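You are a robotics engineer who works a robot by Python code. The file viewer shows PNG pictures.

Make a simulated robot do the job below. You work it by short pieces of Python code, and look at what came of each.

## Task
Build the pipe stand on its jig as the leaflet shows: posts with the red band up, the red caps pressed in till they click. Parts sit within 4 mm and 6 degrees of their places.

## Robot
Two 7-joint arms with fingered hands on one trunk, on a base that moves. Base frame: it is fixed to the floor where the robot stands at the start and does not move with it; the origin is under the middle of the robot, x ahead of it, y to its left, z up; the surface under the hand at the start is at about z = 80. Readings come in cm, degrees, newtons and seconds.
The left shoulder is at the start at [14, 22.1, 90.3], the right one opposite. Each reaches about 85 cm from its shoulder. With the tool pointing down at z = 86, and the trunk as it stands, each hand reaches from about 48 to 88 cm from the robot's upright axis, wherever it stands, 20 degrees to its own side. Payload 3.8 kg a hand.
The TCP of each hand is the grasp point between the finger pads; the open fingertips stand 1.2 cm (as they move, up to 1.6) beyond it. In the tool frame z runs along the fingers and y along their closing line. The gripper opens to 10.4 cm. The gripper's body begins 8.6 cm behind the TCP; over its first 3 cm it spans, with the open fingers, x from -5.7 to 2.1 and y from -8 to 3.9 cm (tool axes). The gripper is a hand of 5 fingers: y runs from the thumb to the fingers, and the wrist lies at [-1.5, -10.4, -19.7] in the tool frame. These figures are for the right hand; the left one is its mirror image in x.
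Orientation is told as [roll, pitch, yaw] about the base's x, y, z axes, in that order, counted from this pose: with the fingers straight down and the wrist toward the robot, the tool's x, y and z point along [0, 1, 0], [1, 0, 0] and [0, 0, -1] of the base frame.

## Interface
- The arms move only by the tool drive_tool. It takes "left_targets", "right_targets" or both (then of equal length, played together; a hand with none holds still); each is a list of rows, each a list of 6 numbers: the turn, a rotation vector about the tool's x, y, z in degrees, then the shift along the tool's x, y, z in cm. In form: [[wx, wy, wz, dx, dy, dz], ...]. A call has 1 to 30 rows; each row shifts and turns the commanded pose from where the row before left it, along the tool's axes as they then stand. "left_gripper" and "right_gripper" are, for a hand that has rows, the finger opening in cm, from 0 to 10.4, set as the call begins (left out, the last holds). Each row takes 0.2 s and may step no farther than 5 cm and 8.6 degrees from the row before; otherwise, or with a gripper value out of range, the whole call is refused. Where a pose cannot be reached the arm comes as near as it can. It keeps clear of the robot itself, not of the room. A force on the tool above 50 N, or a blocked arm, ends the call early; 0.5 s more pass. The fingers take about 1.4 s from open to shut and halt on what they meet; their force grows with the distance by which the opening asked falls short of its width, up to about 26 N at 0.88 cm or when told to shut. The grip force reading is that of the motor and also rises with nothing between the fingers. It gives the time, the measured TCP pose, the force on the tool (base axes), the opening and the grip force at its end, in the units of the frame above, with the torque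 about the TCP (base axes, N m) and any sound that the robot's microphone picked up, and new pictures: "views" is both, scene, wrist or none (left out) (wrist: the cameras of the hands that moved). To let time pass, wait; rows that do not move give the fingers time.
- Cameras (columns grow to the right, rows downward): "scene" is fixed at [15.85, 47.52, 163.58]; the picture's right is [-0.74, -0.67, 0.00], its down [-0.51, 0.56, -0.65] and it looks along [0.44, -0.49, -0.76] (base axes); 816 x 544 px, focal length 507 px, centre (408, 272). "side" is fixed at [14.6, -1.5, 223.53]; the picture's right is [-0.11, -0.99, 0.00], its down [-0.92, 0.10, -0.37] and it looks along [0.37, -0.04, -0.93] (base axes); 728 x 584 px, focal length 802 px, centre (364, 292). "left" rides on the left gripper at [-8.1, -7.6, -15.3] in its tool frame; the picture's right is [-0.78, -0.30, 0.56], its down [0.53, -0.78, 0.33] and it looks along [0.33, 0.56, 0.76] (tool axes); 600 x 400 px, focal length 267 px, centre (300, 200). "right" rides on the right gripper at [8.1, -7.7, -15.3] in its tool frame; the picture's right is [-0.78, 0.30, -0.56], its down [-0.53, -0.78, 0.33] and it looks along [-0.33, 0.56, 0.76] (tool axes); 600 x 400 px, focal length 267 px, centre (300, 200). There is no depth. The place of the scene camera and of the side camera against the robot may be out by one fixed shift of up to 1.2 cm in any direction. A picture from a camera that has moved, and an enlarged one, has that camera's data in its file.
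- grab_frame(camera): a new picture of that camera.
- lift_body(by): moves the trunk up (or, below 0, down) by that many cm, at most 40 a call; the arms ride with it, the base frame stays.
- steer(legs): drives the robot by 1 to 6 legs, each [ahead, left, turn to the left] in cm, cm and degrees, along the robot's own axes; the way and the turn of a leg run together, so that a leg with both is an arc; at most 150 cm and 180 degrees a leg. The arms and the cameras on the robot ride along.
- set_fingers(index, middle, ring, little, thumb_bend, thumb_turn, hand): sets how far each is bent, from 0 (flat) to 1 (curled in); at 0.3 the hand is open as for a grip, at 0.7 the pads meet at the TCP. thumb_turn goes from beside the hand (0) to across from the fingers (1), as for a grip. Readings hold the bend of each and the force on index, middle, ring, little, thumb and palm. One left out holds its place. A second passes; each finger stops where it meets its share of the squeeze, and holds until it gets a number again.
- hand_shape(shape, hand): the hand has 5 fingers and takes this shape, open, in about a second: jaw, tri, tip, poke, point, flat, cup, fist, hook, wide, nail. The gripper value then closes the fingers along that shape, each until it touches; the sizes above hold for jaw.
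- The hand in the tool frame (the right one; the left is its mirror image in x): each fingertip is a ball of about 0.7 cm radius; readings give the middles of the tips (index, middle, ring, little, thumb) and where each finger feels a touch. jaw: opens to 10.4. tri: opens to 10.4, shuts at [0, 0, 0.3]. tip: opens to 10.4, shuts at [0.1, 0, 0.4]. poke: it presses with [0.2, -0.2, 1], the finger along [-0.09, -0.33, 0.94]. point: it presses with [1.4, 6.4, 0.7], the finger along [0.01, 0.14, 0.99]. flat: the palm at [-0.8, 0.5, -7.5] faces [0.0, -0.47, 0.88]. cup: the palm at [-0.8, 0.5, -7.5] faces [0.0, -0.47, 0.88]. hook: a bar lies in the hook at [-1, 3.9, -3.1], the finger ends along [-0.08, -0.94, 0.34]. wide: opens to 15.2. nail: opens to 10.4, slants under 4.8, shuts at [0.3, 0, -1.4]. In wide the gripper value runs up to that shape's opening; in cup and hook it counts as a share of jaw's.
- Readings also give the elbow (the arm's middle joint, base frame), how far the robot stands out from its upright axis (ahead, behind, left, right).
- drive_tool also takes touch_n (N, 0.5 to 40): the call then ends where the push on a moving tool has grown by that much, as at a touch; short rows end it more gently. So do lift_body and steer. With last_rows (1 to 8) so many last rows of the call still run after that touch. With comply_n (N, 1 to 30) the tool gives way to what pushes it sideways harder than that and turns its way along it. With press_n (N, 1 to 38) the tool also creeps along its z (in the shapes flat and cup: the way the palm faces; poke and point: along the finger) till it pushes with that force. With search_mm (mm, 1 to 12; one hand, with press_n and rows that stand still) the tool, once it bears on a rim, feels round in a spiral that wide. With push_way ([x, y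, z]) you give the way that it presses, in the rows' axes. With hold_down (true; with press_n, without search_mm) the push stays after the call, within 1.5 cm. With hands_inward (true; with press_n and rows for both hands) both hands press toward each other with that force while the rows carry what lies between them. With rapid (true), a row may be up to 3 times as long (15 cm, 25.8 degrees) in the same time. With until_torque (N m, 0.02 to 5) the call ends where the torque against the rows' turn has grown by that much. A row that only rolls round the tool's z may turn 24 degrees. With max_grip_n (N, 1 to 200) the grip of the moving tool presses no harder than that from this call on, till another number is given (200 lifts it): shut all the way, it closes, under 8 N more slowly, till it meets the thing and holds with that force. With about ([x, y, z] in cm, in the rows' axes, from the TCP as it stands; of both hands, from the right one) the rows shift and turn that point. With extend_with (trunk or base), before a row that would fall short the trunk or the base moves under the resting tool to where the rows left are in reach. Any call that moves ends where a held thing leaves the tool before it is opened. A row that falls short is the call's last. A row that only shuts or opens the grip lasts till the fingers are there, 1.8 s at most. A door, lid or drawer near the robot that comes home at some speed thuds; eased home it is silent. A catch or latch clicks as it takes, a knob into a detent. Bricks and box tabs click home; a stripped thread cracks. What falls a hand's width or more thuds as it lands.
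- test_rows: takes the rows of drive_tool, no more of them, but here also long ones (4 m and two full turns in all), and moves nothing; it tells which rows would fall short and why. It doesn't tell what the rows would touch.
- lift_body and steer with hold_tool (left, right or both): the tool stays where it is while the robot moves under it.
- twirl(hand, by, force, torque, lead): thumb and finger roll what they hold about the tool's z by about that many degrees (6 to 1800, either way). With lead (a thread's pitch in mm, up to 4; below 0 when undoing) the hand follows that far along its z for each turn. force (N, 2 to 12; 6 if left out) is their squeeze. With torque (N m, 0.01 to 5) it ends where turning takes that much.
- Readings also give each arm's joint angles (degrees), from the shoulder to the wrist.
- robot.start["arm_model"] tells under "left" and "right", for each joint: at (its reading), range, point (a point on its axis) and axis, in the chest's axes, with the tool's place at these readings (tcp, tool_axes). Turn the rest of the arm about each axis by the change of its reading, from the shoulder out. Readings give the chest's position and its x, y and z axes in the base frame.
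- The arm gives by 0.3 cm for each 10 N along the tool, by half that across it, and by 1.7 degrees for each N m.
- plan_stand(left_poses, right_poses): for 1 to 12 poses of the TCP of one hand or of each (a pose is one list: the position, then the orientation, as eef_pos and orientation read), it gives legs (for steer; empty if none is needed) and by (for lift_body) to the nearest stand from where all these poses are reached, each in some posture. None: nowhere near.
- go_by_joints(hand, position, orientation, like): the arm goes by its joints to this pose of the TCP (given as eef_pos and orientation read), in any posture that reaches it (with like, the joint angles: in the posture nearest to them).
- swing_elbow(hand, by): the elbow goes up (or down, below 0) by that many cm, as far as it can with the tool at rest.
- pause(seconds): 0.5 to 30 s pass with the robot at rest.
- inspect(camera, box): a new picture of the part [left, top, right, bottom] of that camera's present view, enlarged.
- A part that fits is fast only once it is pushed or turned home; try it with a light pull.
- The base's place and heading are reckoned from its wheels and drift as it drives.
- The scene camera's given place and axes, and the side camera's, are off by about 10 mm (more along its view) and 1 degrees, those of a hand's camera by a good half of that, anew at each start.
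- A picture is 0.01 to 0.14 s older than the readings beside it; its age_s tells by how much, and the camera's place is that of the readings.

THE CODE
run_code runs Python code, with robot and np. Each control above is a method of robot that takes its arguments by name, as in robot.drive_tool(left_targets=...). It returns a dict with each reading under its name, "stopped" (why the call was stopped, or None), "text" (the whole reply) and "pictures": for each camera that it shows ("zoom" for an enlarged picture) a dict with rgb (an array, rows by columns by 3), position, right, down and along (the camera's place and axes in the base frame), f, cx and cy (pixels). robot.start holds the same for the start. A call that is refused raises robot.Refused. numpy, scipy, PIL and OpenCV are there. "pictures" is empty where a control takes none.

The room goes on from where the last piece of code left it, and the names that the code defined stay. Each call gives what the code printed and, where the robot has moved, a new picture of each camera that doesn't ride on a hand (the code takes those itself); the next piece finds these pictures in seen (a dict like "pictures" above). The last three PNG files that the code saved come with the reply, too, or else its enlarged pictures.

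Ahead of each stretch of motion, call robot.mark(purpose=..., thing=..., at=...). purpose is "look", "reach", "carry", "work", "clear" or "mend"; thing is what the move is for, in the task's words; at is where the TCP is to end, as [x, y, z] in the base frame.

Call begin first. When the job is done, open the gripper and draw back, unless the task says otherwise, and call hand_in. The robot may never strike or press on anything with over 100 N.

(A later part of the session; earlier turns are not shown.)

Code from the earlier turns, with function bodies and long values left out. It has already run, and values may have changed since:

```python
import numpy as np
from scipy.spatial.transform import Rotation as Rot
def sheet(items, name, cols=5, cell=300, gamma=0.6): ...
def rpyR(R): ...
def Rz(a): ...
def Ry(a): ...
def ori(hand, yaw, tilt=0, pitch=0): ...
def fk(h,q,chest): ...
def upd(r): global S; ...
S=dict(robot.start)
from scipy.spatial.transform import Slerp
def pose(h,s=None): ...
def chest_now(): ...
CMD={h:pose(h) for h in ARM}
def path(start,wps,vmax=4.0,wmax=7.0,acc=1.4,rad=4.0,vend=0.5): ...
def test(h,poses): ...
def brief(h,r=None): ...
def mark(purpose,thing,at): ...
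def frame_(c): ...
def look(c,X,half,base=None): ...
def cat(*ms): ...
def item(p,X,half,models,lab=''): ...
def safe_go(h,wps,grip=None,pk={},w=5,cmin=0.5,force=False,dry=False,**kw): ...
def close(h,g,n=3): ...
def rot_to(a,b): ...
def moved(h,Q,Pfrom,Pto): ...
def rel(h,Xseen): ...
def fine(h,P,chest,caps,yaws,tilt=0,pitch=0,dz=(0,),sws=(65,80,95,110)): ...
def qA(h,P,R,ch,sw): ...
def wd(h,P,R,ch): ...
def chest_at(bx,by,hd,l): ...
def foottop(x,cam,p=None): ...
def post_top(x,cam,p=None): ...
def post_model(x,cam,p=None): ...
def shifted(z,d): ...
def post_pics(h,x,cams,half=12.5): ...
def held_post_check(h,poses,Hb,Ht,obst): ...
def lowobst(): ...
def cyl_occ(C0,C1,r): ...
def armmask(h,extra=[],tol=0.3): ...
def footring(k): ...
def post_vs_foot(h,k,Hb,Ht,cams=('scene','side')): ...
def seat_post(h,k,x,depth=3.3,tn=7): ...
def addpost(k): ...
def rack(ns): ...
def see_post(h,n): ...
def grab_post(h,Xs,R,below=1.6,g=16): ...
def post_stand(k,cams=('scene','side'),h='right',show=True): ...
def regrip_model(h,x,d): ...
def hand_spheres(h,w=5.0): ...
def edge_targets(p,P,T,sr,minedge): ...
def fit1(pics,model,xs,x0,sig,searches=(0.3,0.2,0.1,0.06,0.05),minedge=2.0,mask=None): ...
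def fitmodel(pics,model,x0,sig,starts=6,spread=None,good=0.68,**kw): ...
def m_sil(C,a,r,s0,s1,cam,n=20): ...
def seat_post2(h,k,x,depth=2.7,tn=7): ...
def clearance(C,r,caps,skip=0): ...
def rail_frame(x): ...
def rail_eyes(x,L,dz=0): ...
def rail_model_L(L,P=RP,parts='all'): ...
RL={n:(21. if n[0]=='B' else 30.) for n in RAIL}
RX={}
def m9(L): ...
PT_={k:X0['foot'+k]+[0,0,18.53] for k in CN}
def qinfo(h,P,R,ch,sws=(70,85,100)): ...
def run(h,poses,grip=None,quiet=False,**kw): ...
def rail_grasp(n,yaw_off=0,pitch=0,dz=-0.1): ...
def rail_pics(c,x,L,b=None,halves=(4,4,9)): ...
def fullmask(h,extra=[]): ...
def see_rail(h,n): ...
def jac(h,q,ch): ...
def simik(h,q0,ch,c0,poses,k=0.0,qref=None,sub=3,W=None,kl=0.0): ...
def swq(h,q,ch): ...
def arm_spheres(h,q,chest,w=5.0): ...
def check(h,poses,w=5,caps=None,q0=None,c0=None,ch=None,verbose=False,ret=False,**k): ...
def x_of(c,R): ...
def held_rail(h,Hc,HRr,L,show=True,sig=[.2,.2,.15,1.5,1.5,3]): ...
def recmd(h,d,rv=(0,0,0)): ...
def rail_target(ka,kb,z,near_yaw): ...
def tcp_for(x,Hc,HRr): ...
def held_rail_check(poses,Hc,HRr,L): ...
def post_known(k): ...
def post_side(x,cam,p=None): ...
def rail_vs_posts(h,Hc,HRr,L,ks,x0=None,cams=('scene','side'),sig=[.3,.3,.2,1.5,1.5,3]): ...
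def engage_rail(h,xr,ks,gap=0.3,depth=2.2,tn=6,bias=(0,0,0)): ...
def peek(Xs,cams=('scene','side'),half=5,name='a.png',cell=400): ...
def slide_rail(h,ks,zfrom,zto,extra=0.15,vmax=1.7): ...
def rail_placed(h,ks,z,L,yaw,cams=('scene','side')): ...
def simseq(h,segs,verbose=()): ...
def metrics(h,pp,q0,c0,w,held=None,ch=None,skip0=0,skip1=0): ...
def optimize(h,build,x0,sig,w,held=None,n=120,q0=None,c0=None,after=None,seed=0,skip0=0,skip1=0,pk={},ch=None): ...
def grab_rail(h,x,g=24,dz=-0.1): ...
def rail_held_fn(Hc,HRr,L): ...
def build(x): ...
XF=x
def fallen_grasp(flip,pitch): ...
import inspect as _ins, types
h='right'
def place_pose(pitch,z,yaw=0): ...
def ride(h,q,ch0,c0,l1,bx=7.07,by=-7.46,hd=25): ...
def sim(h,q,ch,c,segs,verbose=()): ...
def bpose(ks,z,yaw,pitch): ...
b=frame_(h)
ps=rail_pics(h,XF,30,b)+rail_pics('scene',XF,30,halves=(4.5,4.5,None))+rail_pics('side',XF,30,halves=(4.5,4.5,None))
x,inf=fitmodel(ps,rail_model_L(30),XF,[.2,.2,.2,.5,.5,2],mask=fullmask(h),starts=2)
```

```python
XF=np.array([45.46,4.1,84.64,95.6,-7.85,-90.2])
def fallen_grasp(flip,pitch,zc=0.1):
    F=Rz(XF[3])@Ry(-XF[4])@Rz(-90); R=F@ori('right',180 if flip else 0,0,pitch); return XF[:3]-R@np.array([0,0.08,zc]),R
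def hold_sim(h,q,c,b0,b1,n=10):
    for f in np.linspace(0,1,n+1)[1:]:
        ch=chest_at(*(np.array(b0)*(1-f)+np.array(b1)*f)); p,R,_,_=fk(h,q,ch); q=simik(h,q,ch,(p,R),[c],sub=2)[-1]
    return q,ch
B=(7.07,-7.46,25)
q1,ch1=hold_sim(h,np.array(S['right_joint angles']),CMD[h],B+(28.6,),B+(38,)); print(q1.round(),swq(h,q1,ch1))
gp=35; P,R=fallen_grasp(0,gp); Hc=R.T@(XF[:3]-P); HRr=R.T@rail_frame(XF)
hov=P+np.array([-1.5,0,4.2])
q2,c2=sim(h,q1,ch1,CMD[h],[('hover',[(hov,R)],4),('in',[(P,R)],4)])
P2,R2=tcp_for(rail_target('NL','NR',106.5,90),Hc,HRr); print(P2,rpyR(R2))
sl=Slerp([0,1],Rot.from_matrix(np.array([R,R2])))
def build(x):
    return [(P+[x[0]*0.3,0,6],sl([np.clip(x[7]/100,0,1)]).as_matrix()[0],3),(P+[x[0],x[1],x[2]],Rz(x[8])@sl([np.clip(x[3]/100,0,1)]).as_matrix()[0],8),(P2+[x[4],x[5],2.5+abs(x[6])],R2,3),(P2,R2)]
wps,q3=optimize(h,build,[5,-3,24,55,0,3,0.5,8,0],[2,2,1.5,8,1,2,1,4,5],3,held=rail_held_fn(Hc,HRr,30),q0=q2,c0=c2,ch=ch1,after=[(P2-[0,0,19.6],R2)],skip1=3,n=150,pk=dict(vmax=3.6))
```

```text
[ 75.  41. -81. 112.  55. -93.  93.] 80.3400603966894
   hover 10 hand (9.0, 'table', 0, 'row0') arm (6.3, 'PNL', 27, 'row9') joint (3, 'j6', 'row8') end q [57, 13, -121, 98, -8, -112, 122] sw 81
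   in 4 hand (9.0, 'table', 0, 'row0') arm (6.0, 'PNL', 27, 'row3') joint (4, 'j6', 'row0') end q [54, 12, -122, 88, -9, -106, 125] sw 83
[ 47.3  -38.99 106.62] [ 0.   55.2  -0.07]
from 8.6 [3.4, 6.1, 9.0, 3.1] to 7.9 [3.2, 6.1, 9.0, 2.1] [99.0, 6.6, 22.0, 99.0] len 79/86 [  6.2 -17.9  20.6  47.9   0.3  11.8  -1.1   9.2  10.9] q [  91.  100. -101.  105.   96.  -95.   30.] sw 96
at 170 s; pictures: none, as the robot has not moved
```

```python
mark('mend','fallen white rail',hov)
r=upd(robot.lift_body(by=9.5,hold_tool='right')); brief(h,r); print(r['text'][:300]); print(chest_now()[1],pose(h)[0],CMD[h][0],pose('left')[0])
CMD['left']=pose('left')
if not r['stopped']:
    r=safe_go(h,[(hov,R)],4.2,w=4.2)
```

```text
t172.7 right p [ 51.26   2.29 105.97] rpy [ 0.8 14.5  1.5] err [ 0.16 -0.07 -0.18] [0.1  0.   0.07] F [0.4, -0.3, 0.0] w 0.01 g 23.6 ff [0.0, 0.0, 0.0, 0.1, 0.0, 0.1] sw 81 elb [45.86, -32.54, 127.21] lift -40.5
t: 172.7
left_eef_pos: [28.64, 45.63, 123.22]
left_orientation: [-0.1, -0.1, 29.7]
left_wrist_force: [-0.3, -0.3, -0.1]
left_ft_torque: [0.01, 0.03, 0.01]
left_width: 5.44
left_grasp_force: 0.0
left_shape: tri
left_bend: [0.49, 0.49, 0.95, 0.96, 0.49, 1.0]
left_finger forces: [0.0, 0.0, 0.1, 0.1, 0.
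[  4.54  -8.66 133.39] [ 51.26   2.29 105.97] [ 51.1    2.36 106.15] [ 28.64  45.63 123.22]
10 hand (9.0, 'table', 0, 'row0') arm (6.6, 'PNL', 27, 'row9') joint (3, 'j6', 'row9') end q [57, 13, -121, 97, -8, -111, 122] sw 81 
   every row is in reach
t175.0 right p [43.88  4.18 88.98] rpy [ -9.2 -34.9  10.7] err [0.04 0.09 0.1 ] [ 0.34 -0.22 -0.16] F [-0.5, 0.1, 0.2] w 4.19 g 0.2 ff [0.0, 0.1, 0.0, 0.1, 0.0, 0.0] sw 82 elb [40.48, -21.06, 116.17] lift -40.5
   > right joints allow a turn about the tool's z of: [10.0, -130.0]
at 175 s; pictures: scene, side
```

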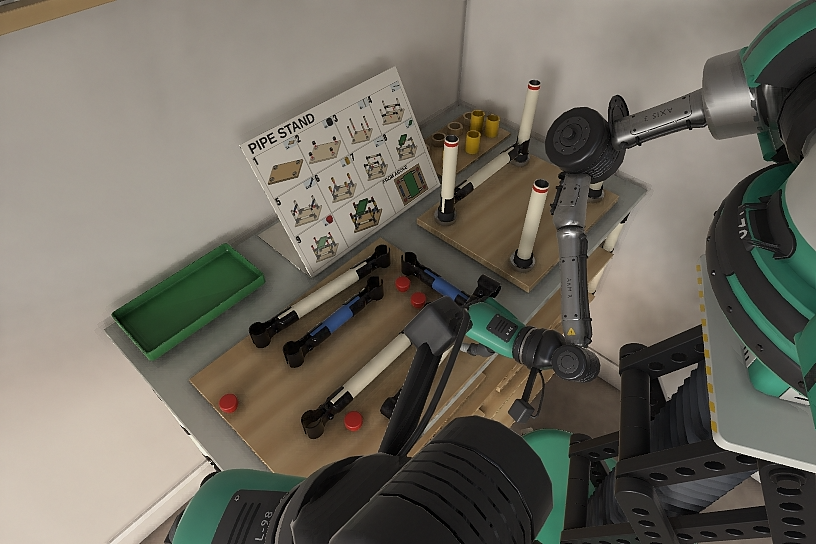

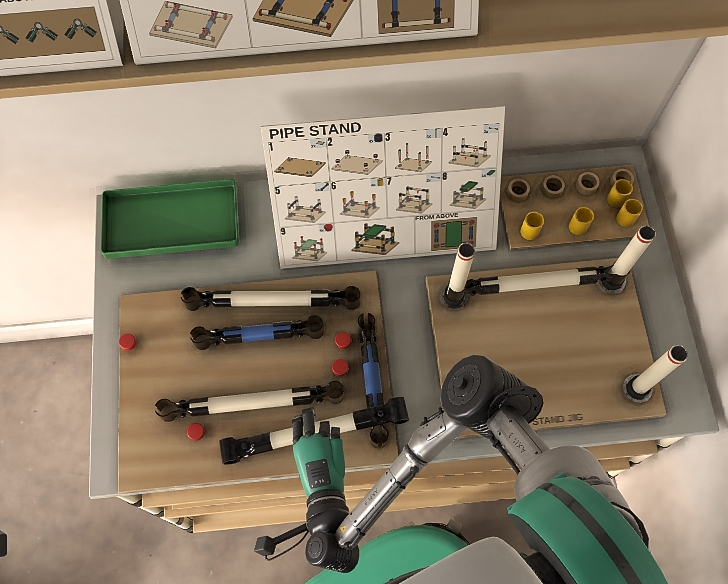

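```python
RX['R4']=XF.copy(); RL['R4']=30
b=frame_(h); ps=rail_pics(h,XF,30,b)
x,inf=fitmodel(ps,rail_model_L(30),XF,[.2,.2,.2,.4,.4,1],mask=fullmask(h),starts=3); print(x,x-XF,inf)
sheet([item(p,p['at'],p['half'],[(rail_model_L(30),x)]) for p in ps],'a.png',cols=3,cell=480,gamma=0.5)
print('rel target',rel(h,x[:3]),'abs',XF[:3]); print(np.array(S['right_tips'] if 'right_tips' in S else 0)); print([k for k in S.keys() if k.startswith('right')])
```

```text
[ 45.48   3.95  84.57  95.26  -7.76 -89.94] [ 0.02 -0.15 -0.07 -0.34  0.09  0.26] {'inl': 0.82, 'n': 136, 'sd': array([0.06, 0.01, 0.04, 0.21, 0.15, 0.34])}
rel target [45.44  3.86 84.47] abs [45.46  4.1  84.64]
0
['right_eef_pos', 'right_orientation', 'right_wrist_force', 'right_ft_torque', 'right_width', 'right_grasp_force', 'right_shape', 'right_bend', 'right_finger forces', 'right_fingertips', 'right_joint angles', 'right_elbow', "right joints allow a turn about the tool's z of", 'right_mean force', 'right_touch']
at 175 s; pictures: a.png
```

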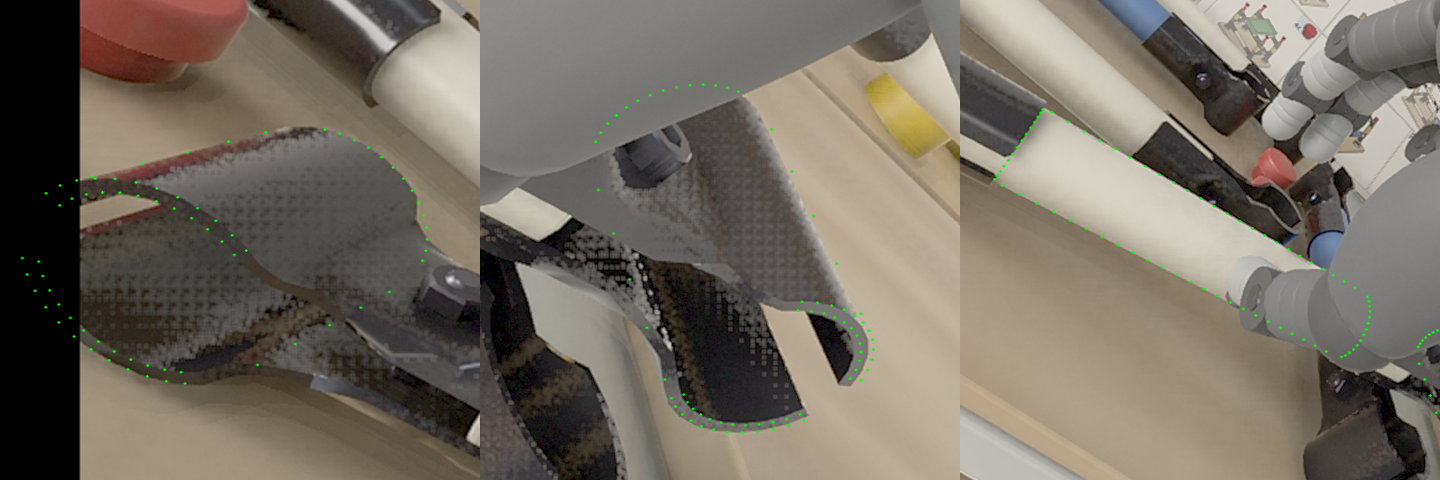

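```python
xs=np.array([45.46,4.0,84.58,95.45,-7.8,-90.1]); XF=xs.copy()
P,R=fallen_grasp(0,gp,0.05)
pp=path(CMD[h],[(P-2.4*R[:,2],R,1.2),(P,R)]); print(check(h,pp,w=4.2))
mark('mend','fallen white rail',P); r=run(h,pp)
if not r['stopped']:
    close(h,24); p,Rm=pose(h); Hc,HRr=Rm.T@(xs[:3]-p),Rm.T@rail_frame(xs); print(Hc,S['right_fingertips'],S['right_touch'])
    Hc,HRr=held_rail(h,Hc,HRr,30); print('Hc',Hc)
```

```text
hand (9.0, 'table', 0, 'row0') arm (6.3, 'PNL', 27, 'row3') joint (4, 'j6', 'row0') end q [53, 11, -122, 87, -9, -105, 125] sw 83
t176.2 right p [45.54  3.95 84.49] rpy [ -9.3 -34.8  10.6] err [ 0.17 -0.04 -0.09] [ 0.19 -0.14 -0.17] F [-0.3, 0.2, 0.9] w 4.19 g 0.1 ff [0.0, 0.1, 0.0, 0.1, 0.0, 0.1] sw 80 elb [38.83, -21.62, 113.77] lift -40.5
   > right joints allow a turn about the tool's z of: [90.0, -120.0]
t178.9 right p [45.54  3.96 84.54] rpy [ -9.1 -34.9  10.6] err [ 0.17 -0.03 -0.04] [ 0.37 -0.21 -0.05] F [0.4, -0.3, -0.3] w 1.99 g 23.6 ff [12.5, 10.7, 0.0, 0.0, 22.8, 0.1] sw 80 elb [38.73, -21.12, 114.07] lift -40.5
   > right joints allow a turn about the tool's z of: [90.0, -120.0]
[ 0.04 -0.04 -0.08] [[0.92, 1.72, 0.3], [-0.9, 1.82, 0.38], [-2.49, -0.51, -6.55], [-3.58, -0.66, -7.06], [0.04, -1.85, 0.37]] [[0.95, 1.28, 0.28], [-0.9, 1.41, 0.28], None, None, [0.02, -1.39, 0.26]]
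held [ 45.43   4.01  84.55  95.12  -7.76 -89.97] [-0.03  0.01 -0.03 -0.33  0.04  0.13] {'inl': 0.69, 'n': 139, 'sd': array([0.08, 0.01, 0.04, 0.34, 0.18, 0.37])}
Hc [ 0.06 -0.08 -0.07]
at 179 s; pictures: scene, side, a.png
```

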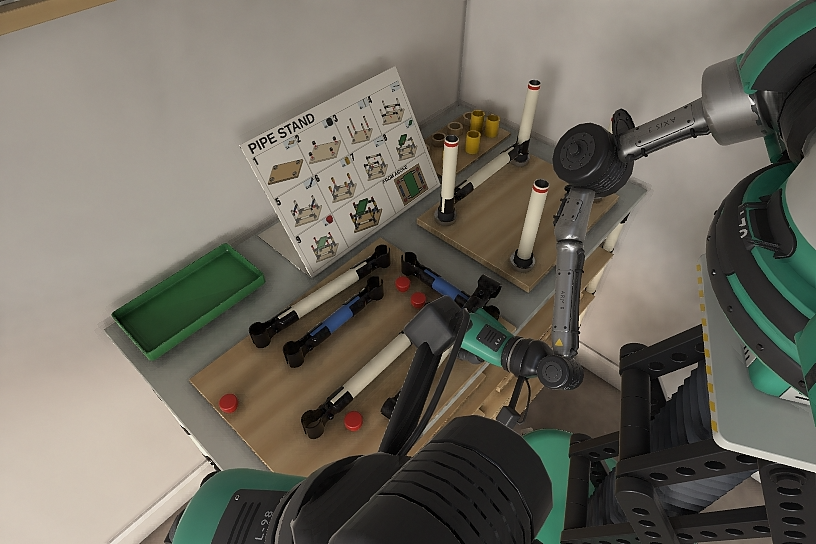

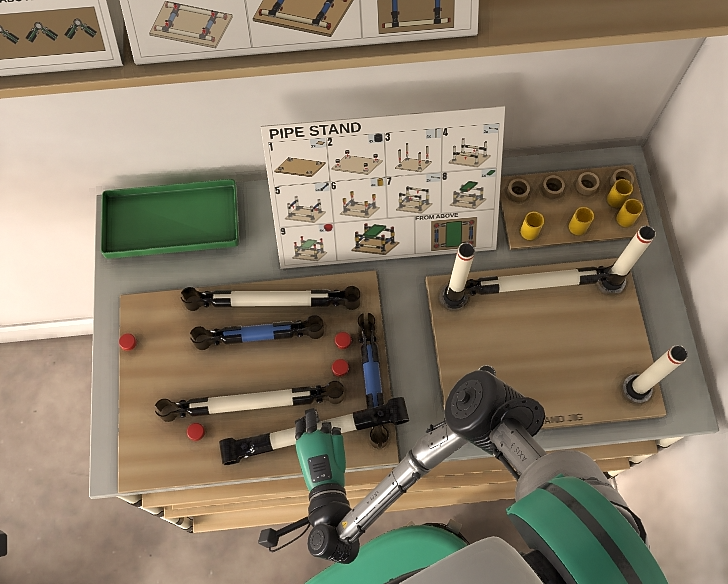

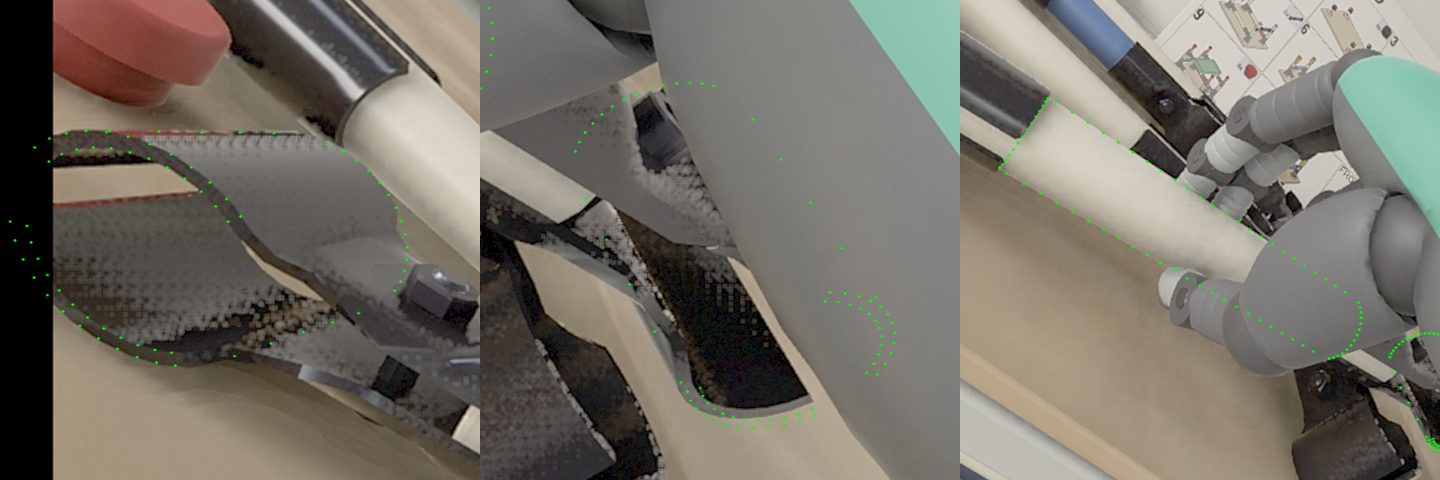

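```python
Hc=np.array([0.05,-0.02,0.03])
P2,R2=tcp_for(rail_target('NL','NR',106.5,90),Hc,HRr); P,R=CMD[h]; sl=Slerp([0,1],Rot.from_matrix(np.array([R,R2])))
wps,q3=optimize(h,build,[6.2,-15,21,48,0.3,10,1,9,9],[2,2,1.5,8,1,2,1,4,5],3,held=lambda pr: rail_held_fn(Hc,HRr,30)(pr)-0.5,after=[(P2-[0,0,19.6],R2)],skip1=3,n=120,pk=dict(vmax=3.0))
pp=path(CMD[h],wps,vmax=3.0,wmax=5.5,acc=0.8); print(len(pp),check(h,pp,w=3),held_rail_check(pp[:-3],Hc,HRr,30),test(h,pp))
print(np.array([p for p,_ in pp[:6]]))
mark('mend','fallen white rail',P2); r=run(h,pp[:3]); print(S['right_touch'],S['right_width'])
```

```text
from 8.2 [3.2, 6.1, 10.0, 1.7] to 8.0 [3.6, 6.1, 11.0, 2.0] [99.0, 6.8, 24.0, 99.0] len 80/79 [  6.4 -15.2  20.8  49.7  -0.3  10.4   2.1  10.5   9.4] q [ 82.  99. -94. 105.  97. -93.  30.] sw 98
24 hand (3.6, 'PNL', 1, 'row15') arm (6.1, 'PNL', 27, 'row0') joint (10, 'j6', 'row0') end q [82, 99, -94, 105, 97, -93, 30] sw 98 (2.0, 'PNL', 20) every row is in reach
[[45.67  3.99 85.52]
 [46.22  3.99 87.23]
 [47.    3.72 89.66]
 [47.78  2.32 92.16]
 [48.41  0.25 94.21]
 [49.03 -1.85 96.25]]
t180.0 right p [46.85  3.72 89.86] rpy [ -7.7 -26.6   9.5] err [-0.15  0.    0.2 ] [-0.03 -0.06  0.35] F [0.6, -0.3, -4.7] w 1.92 g 24.2 ff [11.5, 9.9, 0.0, 0.0, 23.0, 0.0] sw 81 elb [42.32, -24.22, 117.35] lift -40.5
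   > right joints allow a turn about the tool's z of: [30.0, -110.0]
[[0.89, 1.15, 0.22], [-0.97, 1.31, 0.32], None, None, [0.04, -1.51, 0.31]] 1.92
at 180 s; pictures: scene, side
```

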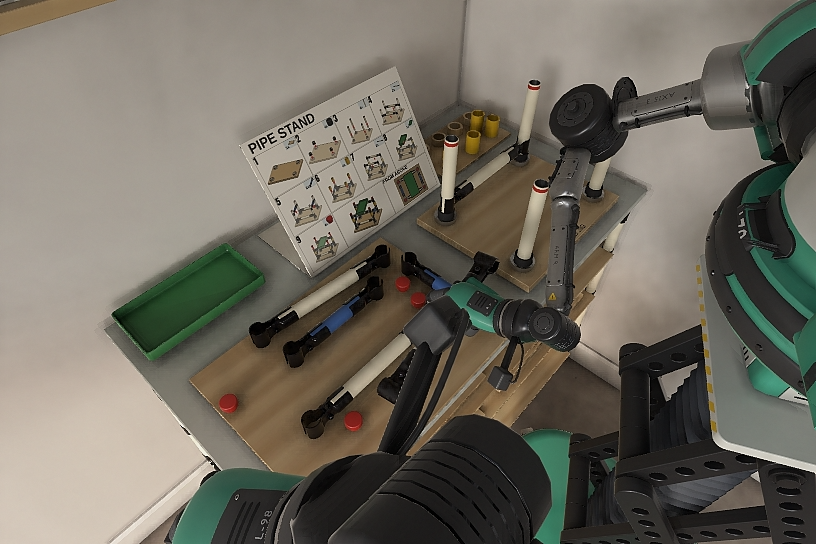

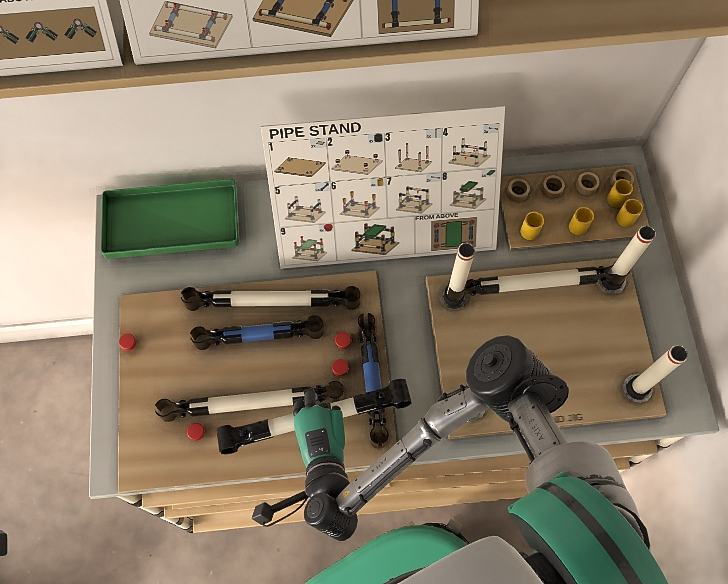

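```python
Hc1,HRr1=held_rail(h,Hc,HRr,30); print(Hc1,np.degrees(Rot.from_matrix(HRr1@HRr.T).as_rotvec()))
ang=np.degrees(Rot.from_matrix(HRr1@HRr.T).magnitude())
if ang<4 and Hc1[2]<0.35:
    HRr=HRr1; P2,R2n=tcp_for(rail_target('NL','NR',106.5,90),Hc,HRr)
    w2=[wps[1],(wps[2][0],R2n,3),(P2,R2n)]
    pp=path(CMD[h],w2,vmax=3.0,wmax=5.5,acc=0.8); hc=held_rail_check(pp[:-3],Hc,HRr,30); print(len(pp),check(h,pp,w=3),hc,test(h,pp))
    if hc[0]>1.4: r=run(h,pp); print(S['right_touch'],S['right_width'])
```

```text
held [ 46.61   3.62  89.66  96.6   -7.78 -83.12] [-0.23 -0.14 -0.16  0.76 -0.55 -1.59] {'inl': 0.72, 'n': 131, 'sd': array([0.08, 0.01, 0.05, 0.28, 0.2 , 0.36])}
[-0.05 -0.31  0.07] [-1.68 -0.14 -0.94]
23 hand (3.6, 'PNL', 1, 'row14') arm (7.6, 'PNL', 27, 'row0') joint (11, 'j4', 'row7') end q [83, 99, -94, 104, 98, -95, 31] sw 97 (2.0, 'PNL', 19) every row is in reach
t185.0 right p [ 47.58 -39.14 106.45] rpy [-0.6 56.4 -1.5] err [ 0.28 -0.1  -0.05] [0.12 0.02 0.02] F [0.3, 0.4, -4.3] w 1.95 g 23.9 ff [13.4, 11.3, 0.0, 0.0, 21.3, 0.0] sw 99 elb [29.17, -54.12, 133.91] lift -40.5
   > right joints allow a turn about the tool's z of: [50.0, -100.0]
[[0.8, 1.42, 0.35], [-0.96, 1.46, 0.28], None, None, [0.05, -1.42, 0.2]] 1.95
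at 185 s; pictures: scene, side, a.png
```

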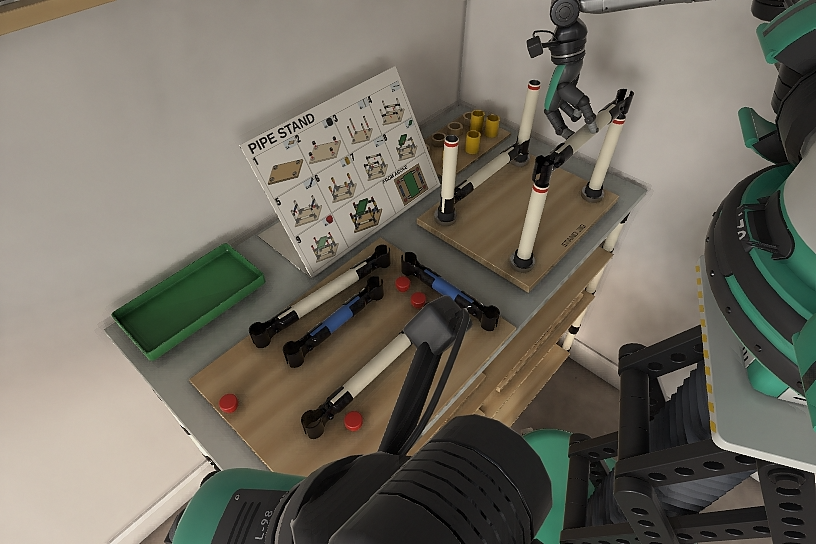

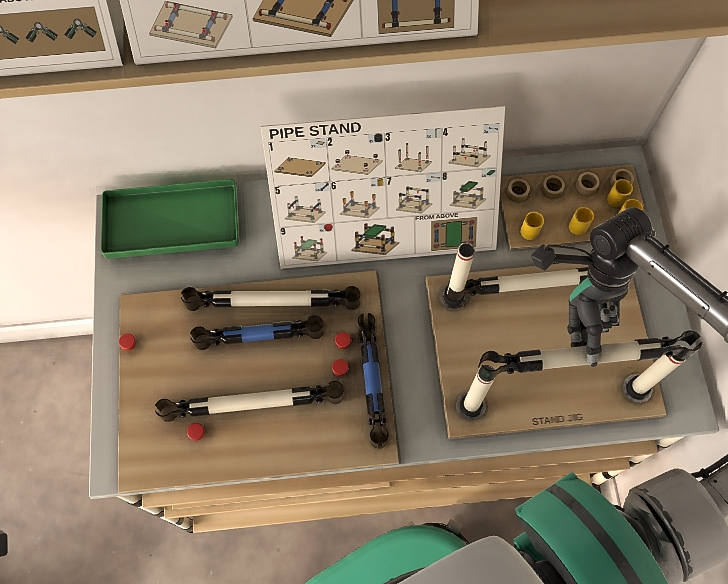

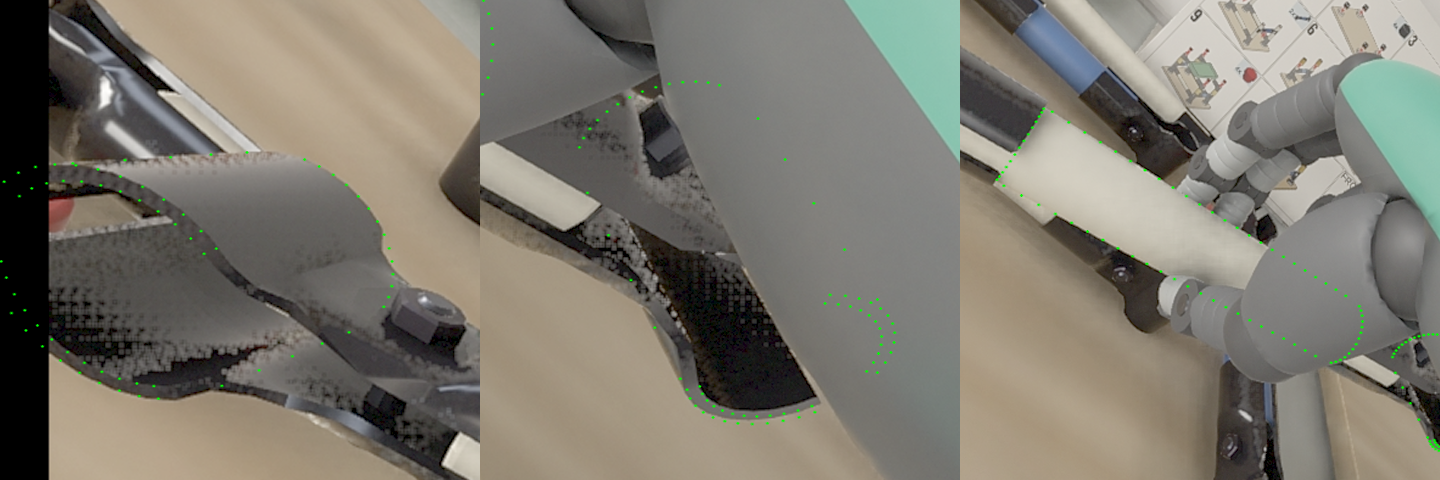

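```python
ks=('NL','NR'); xr=rail_vs_posts(h,Hc,HRr,30,ks,sig=[.3,.3,.2,2,2,5])
```

```text
rail [ 47.66 -39.1  106.36  89.57  -0.96   1.15   0.05   0.11   0.04] {'inl': 0.7, 'n': 984, 'sd': array([0.01, 0.01, 0.01, 0.02, 0.03, 0.16, 0.01, 0.01, 0.02])}
  eye bottom - top of NL [ 0.45 -0.2   0.69]
  eye bottom - top of NR [ 0.26 -0.09  1.17]
at 185 s; pictures: a.png
```

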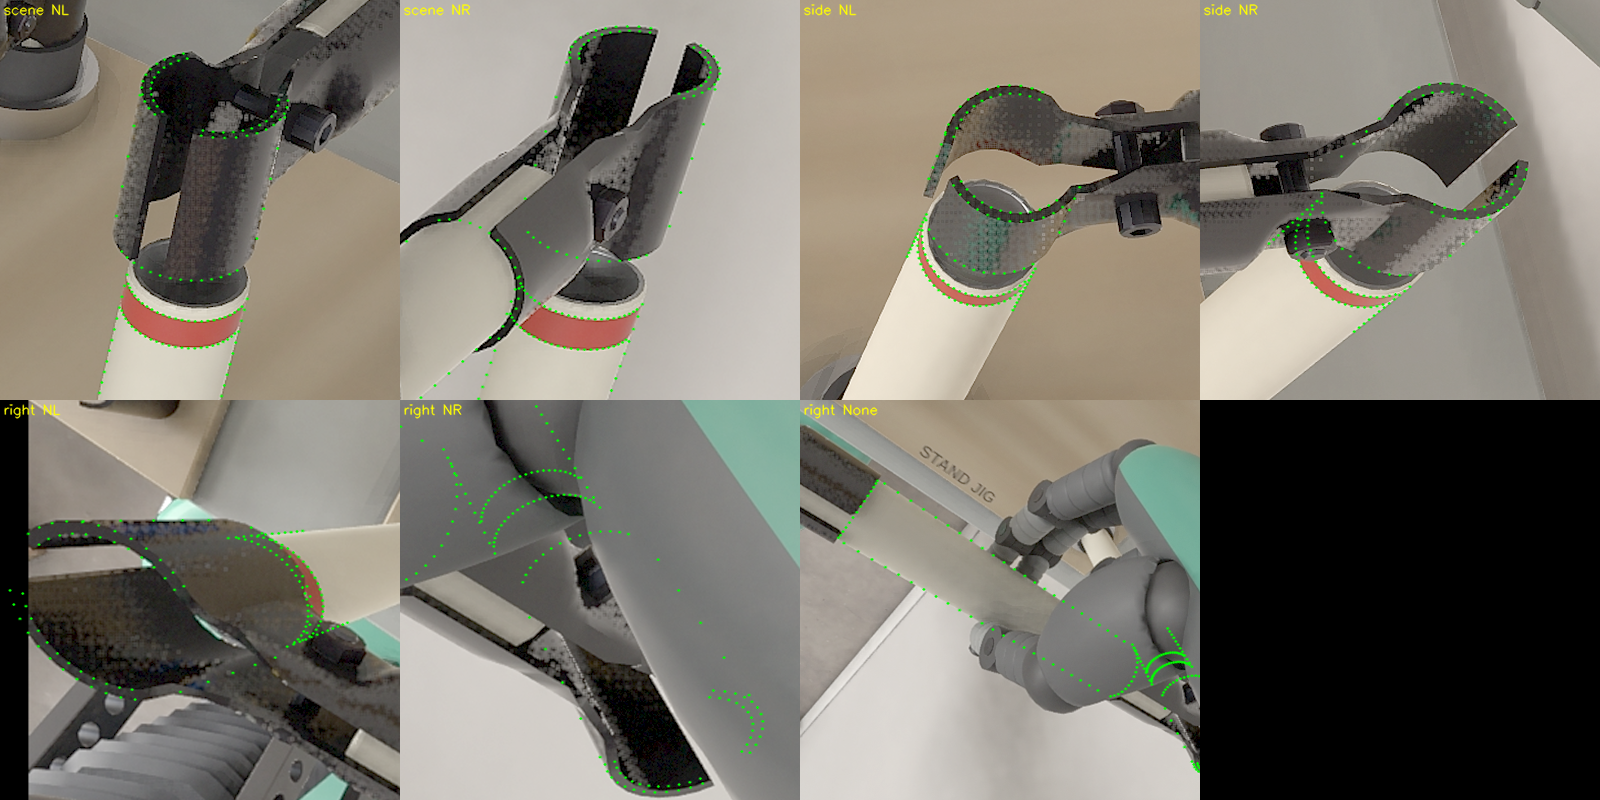

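```python
r,dep=engage_rail(h,xr,ks); print(r['stopped'],S['right_touch'])
peek([PT_['NL'],PT_['NR']],half=4.5)
```

```text
t186.8 right p [ 46.92 -39.07 105.37] rpy [ 1.  55.3 -0. ] err [0. 0. 0.] [0. 0. 0.] F [-0.4, -0.1, -4.0] w 1.95 g 24.4 ff [12.9, 11.0, 0.0, 0.0, 21.1, 0.1] sw 100 elb [28.2, -54.08, 133.68] lift -40.2
   STOPPED: stopped in row 6 (right hand): the force on the tool changed by as much as was asked; the commanded pose now lies on the row's line, as far along as the tool got
   > right joints allow a turn about the tool's z of: [50.0, -100.0]
   > stopped in row 6 (right hand): the force on the tool changed by as much as was asked; the commanded pose now lies on the row's line, as far along as the tool got
eyes on the posts by 0.2 [-0.05, 0.02, -0.02]
stopped in row 6 (right hand): the force on the tool changed by as much as was asked; the commanded pose now lies on the row's line, as far along as the tool got [[0.73, 1.29, 0.43], [-0.86, 1.23, 0.29], None, None, [-0.03, -1.41, 0.22]]
at 187 s; pictures: scene, side, a.png
```

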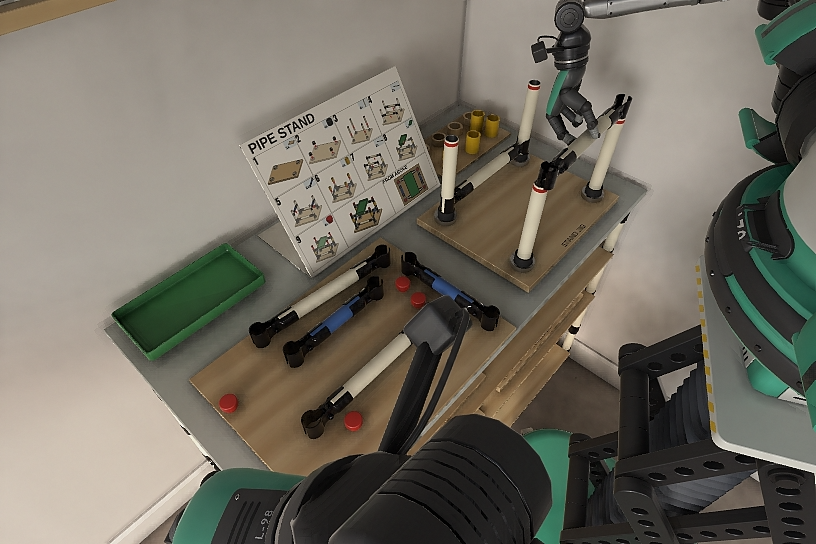

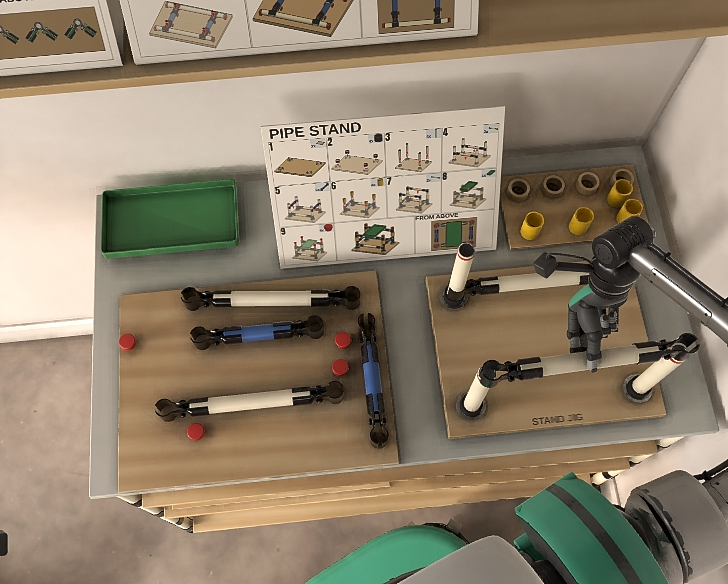

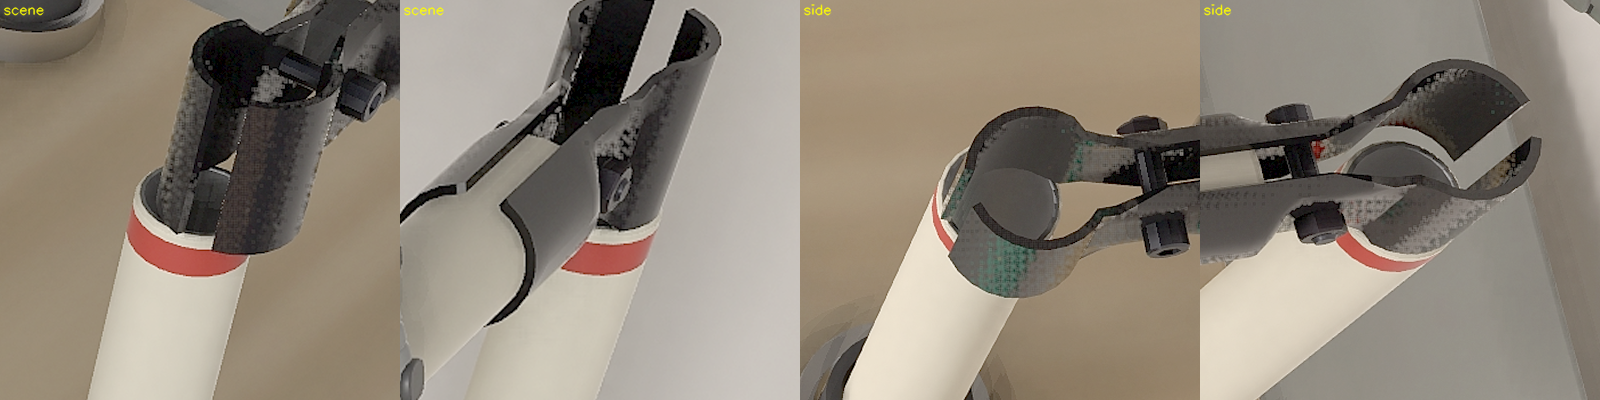

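```python
p,Rm=pose(h); x0=np.array([47.0,-39.05,105.4,91.5,0,0])
xr2=rail_vs_posts(h,Hc,HRr,30,ks,x0=x0,sig=[.4,.3,.3,2,2,5])
print('in hand now',Rm.T@(xr2[:3]-p),np.degrees(Rot.from_matrix(Rm.T@rail_frame(xr2)@HRr.T).as_rotvec()))
print(r['text'][-1500:])
```

```text
rail [ 47.08 -39.09 105.46  91.86  -0.09   0.06  -0.01  -0.03   0.04] {'inl': 0.55, 'n': 957, 'sd': array([0.01, 0.01, 0.01, 0.02, 0.03, 0.16, 0.01, 0.01, 0.03])}
  eye bottom - top of NL [-0.69 -0.17  0.03]
  eye bottom - top of NR [ 0.31 -0.05  0.05]
in hand now [-0.02  0.02 -0.18] [ 1.13 -2.05 -0.05]
orque: [-0.01, -0.01, 0.0]
left_width: 5.44
left_grasp_force: 0.0
left_shape: tri
left_bend: [0.49, 0.49, 0.95, 0.96, 0.49, 1.0]
left_finger forces: [0.1, 0.0, 0.1, 0.0, 0.0, 0.1]
left_fingertips: [[-0.82, 3.4, 0.44], [0.92, 3.39, 0.42], [2.51, -0.75, -5.51], [3.58, -0.78, -6.18], [0.0, -3.46, 0.24]]
left_joint angles: [40.5, 100.0, -26.7, 120.1, 84.2, -66.0, 33.1]
left_elbow: [-13.93, 39.09, 137.83]
right_eef_pos: [46.92, -39.07, 105.37]
right_orientation: [1.0, 55.3, 0.0]
right_wrist_force: [-0.4, -0.1, -4.0]
right_ft_torque: [-0.05, 0.02, -0.02]
right_width: 1.95
right_grasp_force: 24.4
right_shape: tri
right_bend: [0.62, 0.63, 1.0, 1.0, 0.62, 1.0]
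right_finger forces: [12.9, 11.0, 0.0, 0.0, 21.1, 0.1]
right_fingertips: [[0.83, 1.74, 0.4], [-0.92, 1.68, 0.3], [-2.57, -0.49, -6.49], [-3.72, -0.52, -7.12], [-0.13, -1.94, 0.19]]
right_touch: [[0.73, 1.29, 0.43], [-0.86, 1.23, 0.29], -, -, [-0.03, -1.41, 0.22]]
right_joint angles: [75.0, 99.4, -89.4, 104.6, 98.6, -90.7, 30.0]
right_elbow: [28.2, -54.08, 133.68]
right joints allow a turn about the tool's z of: [50.0, -100.0]
trunk travel left (down, up): [-40.2, 5.4]
robot x, y, heading: [7.07, -7.45, 24.9]
stands out: [48.6, 35.7, 58.0, 56.6]
chest position: [4.78, -8.76, 133.14]
chest axes: [[0.9063, 0.4225, -0.0092], [-0.4225, 0.9064, 0.0005], [0.0085, 0.0035, 1.0]]
stopped in row 6 (right hand): the force on the tool changed by as much as was asked; the commanded pose now lies on the row's line, as far along as the tool got
at 187 s; pictures: a.png
```

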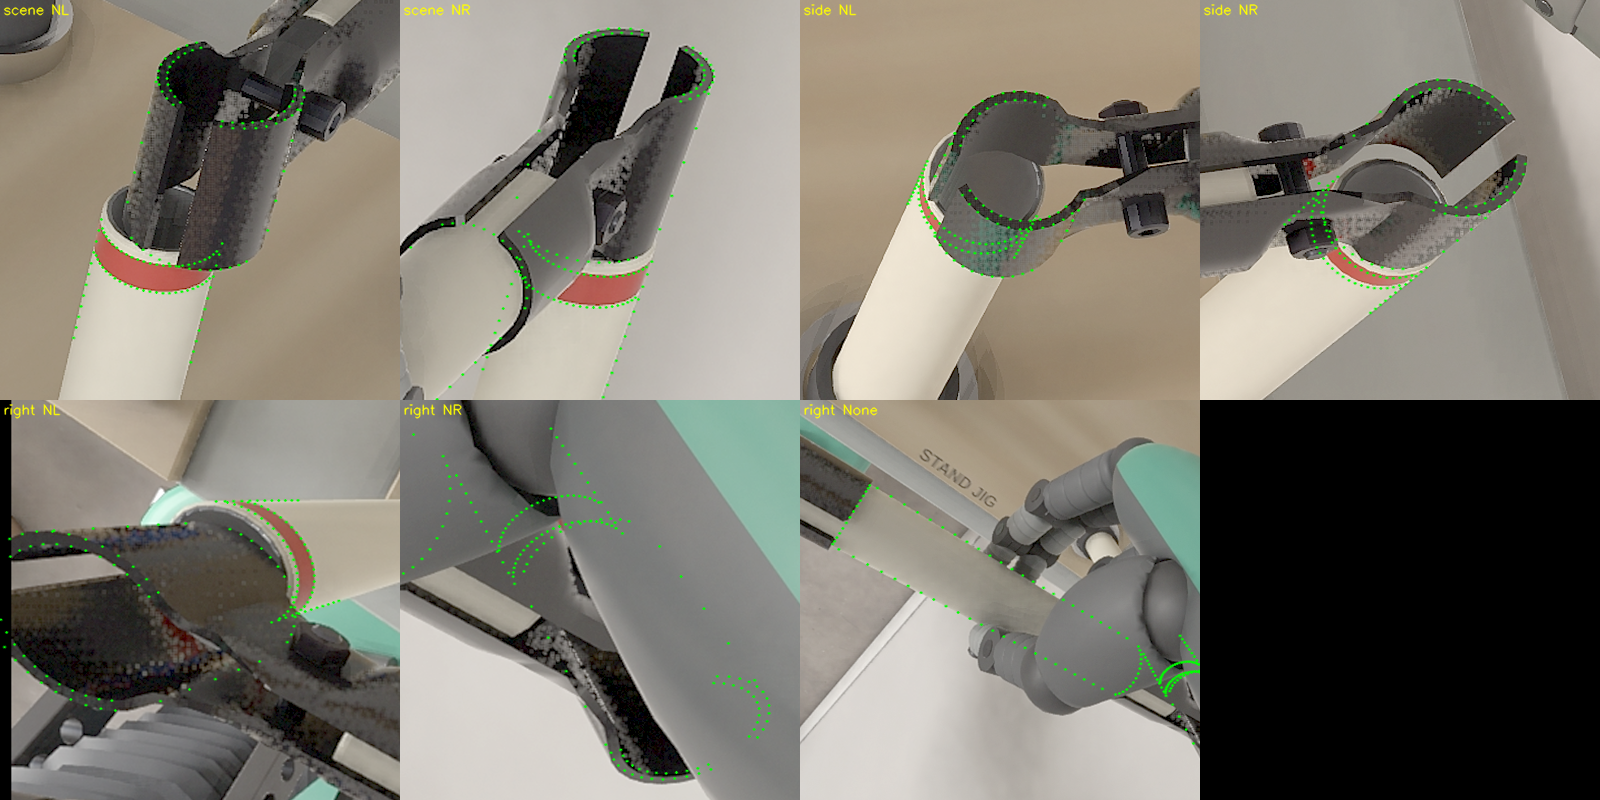

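```python
def rail_vs_posts2(h,x0,L,ks,cams=('scene','side'),sig=[.2,.2,.2,1.,1.,3],hand=True,show=True):
    b=frame_(h); M=rail_model_L(L); ps=[]
    E=rail_eyes(x0,L); E=[min(E,key=lambda e:np.linalg.norm(e-PT_[k])) for k in ks]
    for c in cams+((h,) if hand else ()):
        for k,e in zip(ks,E):
            X=e-[0,0,1.5]; z=look(c,X,5,b if c==h else None)
            if z is not None: z['at']=X; z['half']=4.6; z['k']=k; ps.append(z)
    fm=fullmask(h)
    def pk(k,d):
        x=post_known(k).copy(); x[:2]+=d; x[3:5]+=np.degrees(d/21.); return x
    def m(x,cam,p):
        d=x[6:9] if p['cam']==h else np.zeros(3)
        P,T=cat(M(x[:6],cam+d),*[post_side(pk(k,x[9+2*i:11+2*i]),cam+d) for i,k in enumerate(ks)]); return P-d,T
    x,inf=fitmodel(ps,m,np.r_[x0,np.zeros(7)],list(sig)+[.15,.15,.1]+[.1]*4,mask=fm,searches=(0.4,0.2,0.1,0.06),starts=3,good=0.6)
    print('rail',x,inf['inl'])
    for i,k in enumerate(ks):
        PT_[k]=PT_[k]+np.r_[x[9+2*i:11+2*i],0]
        e=min(rail_eyes(x,L,-2),key=lambda e:np.linalg.norm(e-PT_[k])); print('  eye bottom - top of',k,e-PT_[k],'top',PT_[k])
    if show:
        x_=x.copy(); x_[9:]=0
        sheet([item(q,q['at'],q['half'],[(m,x_)],q['cam']+' '+str(q['k'])) for q in ps],'a.png',cols=min(4,len(ps)) if len(ps)!=6 else 3,cell=400,gamma=0.5)
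    return x[:6]
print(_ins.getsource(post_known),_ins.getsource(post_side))
xr2=rail_vs_posts2(h,xr2,30,ks)
def align_rail(h,xr,ks,gap=0.2,lift=0.0):
    xt=rail_target(ks[0],ks[1],103.43+2+gap,xr[3]); Q=rail_frame(xt)@rail_frame(xr).T
    p1,R1=moved(h,Q,xr[:3],xt[:3]); p0,R0_=CMD[h]; sl=Slerp([0,1],Rot.from_matrix(np.array([R0_,R1])))
    pp=[(p0+(p1-p0)*np.array([f,f,g]),sl([f]).as_matrix()[0]) for f,g in((0.15,1),(0.7,1),(1,1))]
    mark('carry','rail',p1); return run(h,pp),xt
r,xt=align_rail(h,xr2,ks,0.25)
xr3=rail_vs_posts2(h,xt,30,ks)
```

```text
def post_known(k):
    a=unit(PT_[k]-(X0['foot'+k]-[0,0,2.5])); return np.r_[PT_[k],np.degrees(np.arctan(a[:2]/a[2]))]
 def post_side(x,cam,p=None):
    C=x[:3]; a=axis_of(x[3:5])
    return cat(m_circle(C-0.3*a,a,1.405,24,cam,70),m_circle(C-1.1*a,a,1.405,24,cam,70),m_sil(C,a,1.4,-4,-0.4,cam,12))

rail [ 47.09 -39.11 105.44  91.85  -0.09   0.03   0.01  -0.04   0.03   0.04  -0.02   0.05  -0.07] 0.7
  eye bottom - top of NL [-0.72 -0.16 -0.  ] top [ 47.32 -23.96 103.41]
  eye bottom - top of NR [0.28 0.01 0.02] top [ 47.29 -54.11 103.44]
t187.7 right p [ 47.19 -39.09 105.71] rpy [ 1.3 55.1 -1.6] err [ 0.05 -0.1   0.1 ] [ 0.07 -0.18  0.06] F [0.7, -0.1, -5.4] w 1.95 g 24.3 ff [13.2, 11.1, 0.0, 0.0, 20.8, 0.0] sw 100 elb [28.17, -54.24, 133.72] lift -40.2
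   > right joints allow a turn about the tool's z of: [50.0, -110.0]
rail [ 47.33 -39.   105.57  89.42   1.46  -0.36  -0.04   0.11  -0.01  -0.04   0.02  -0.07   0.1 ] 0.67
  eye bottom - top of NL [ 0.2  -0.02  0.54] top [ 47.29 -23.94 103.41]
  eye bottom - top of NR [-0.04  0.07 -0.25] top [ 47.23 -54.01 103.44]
at 188 s; pictures: scene, side, a.png
```

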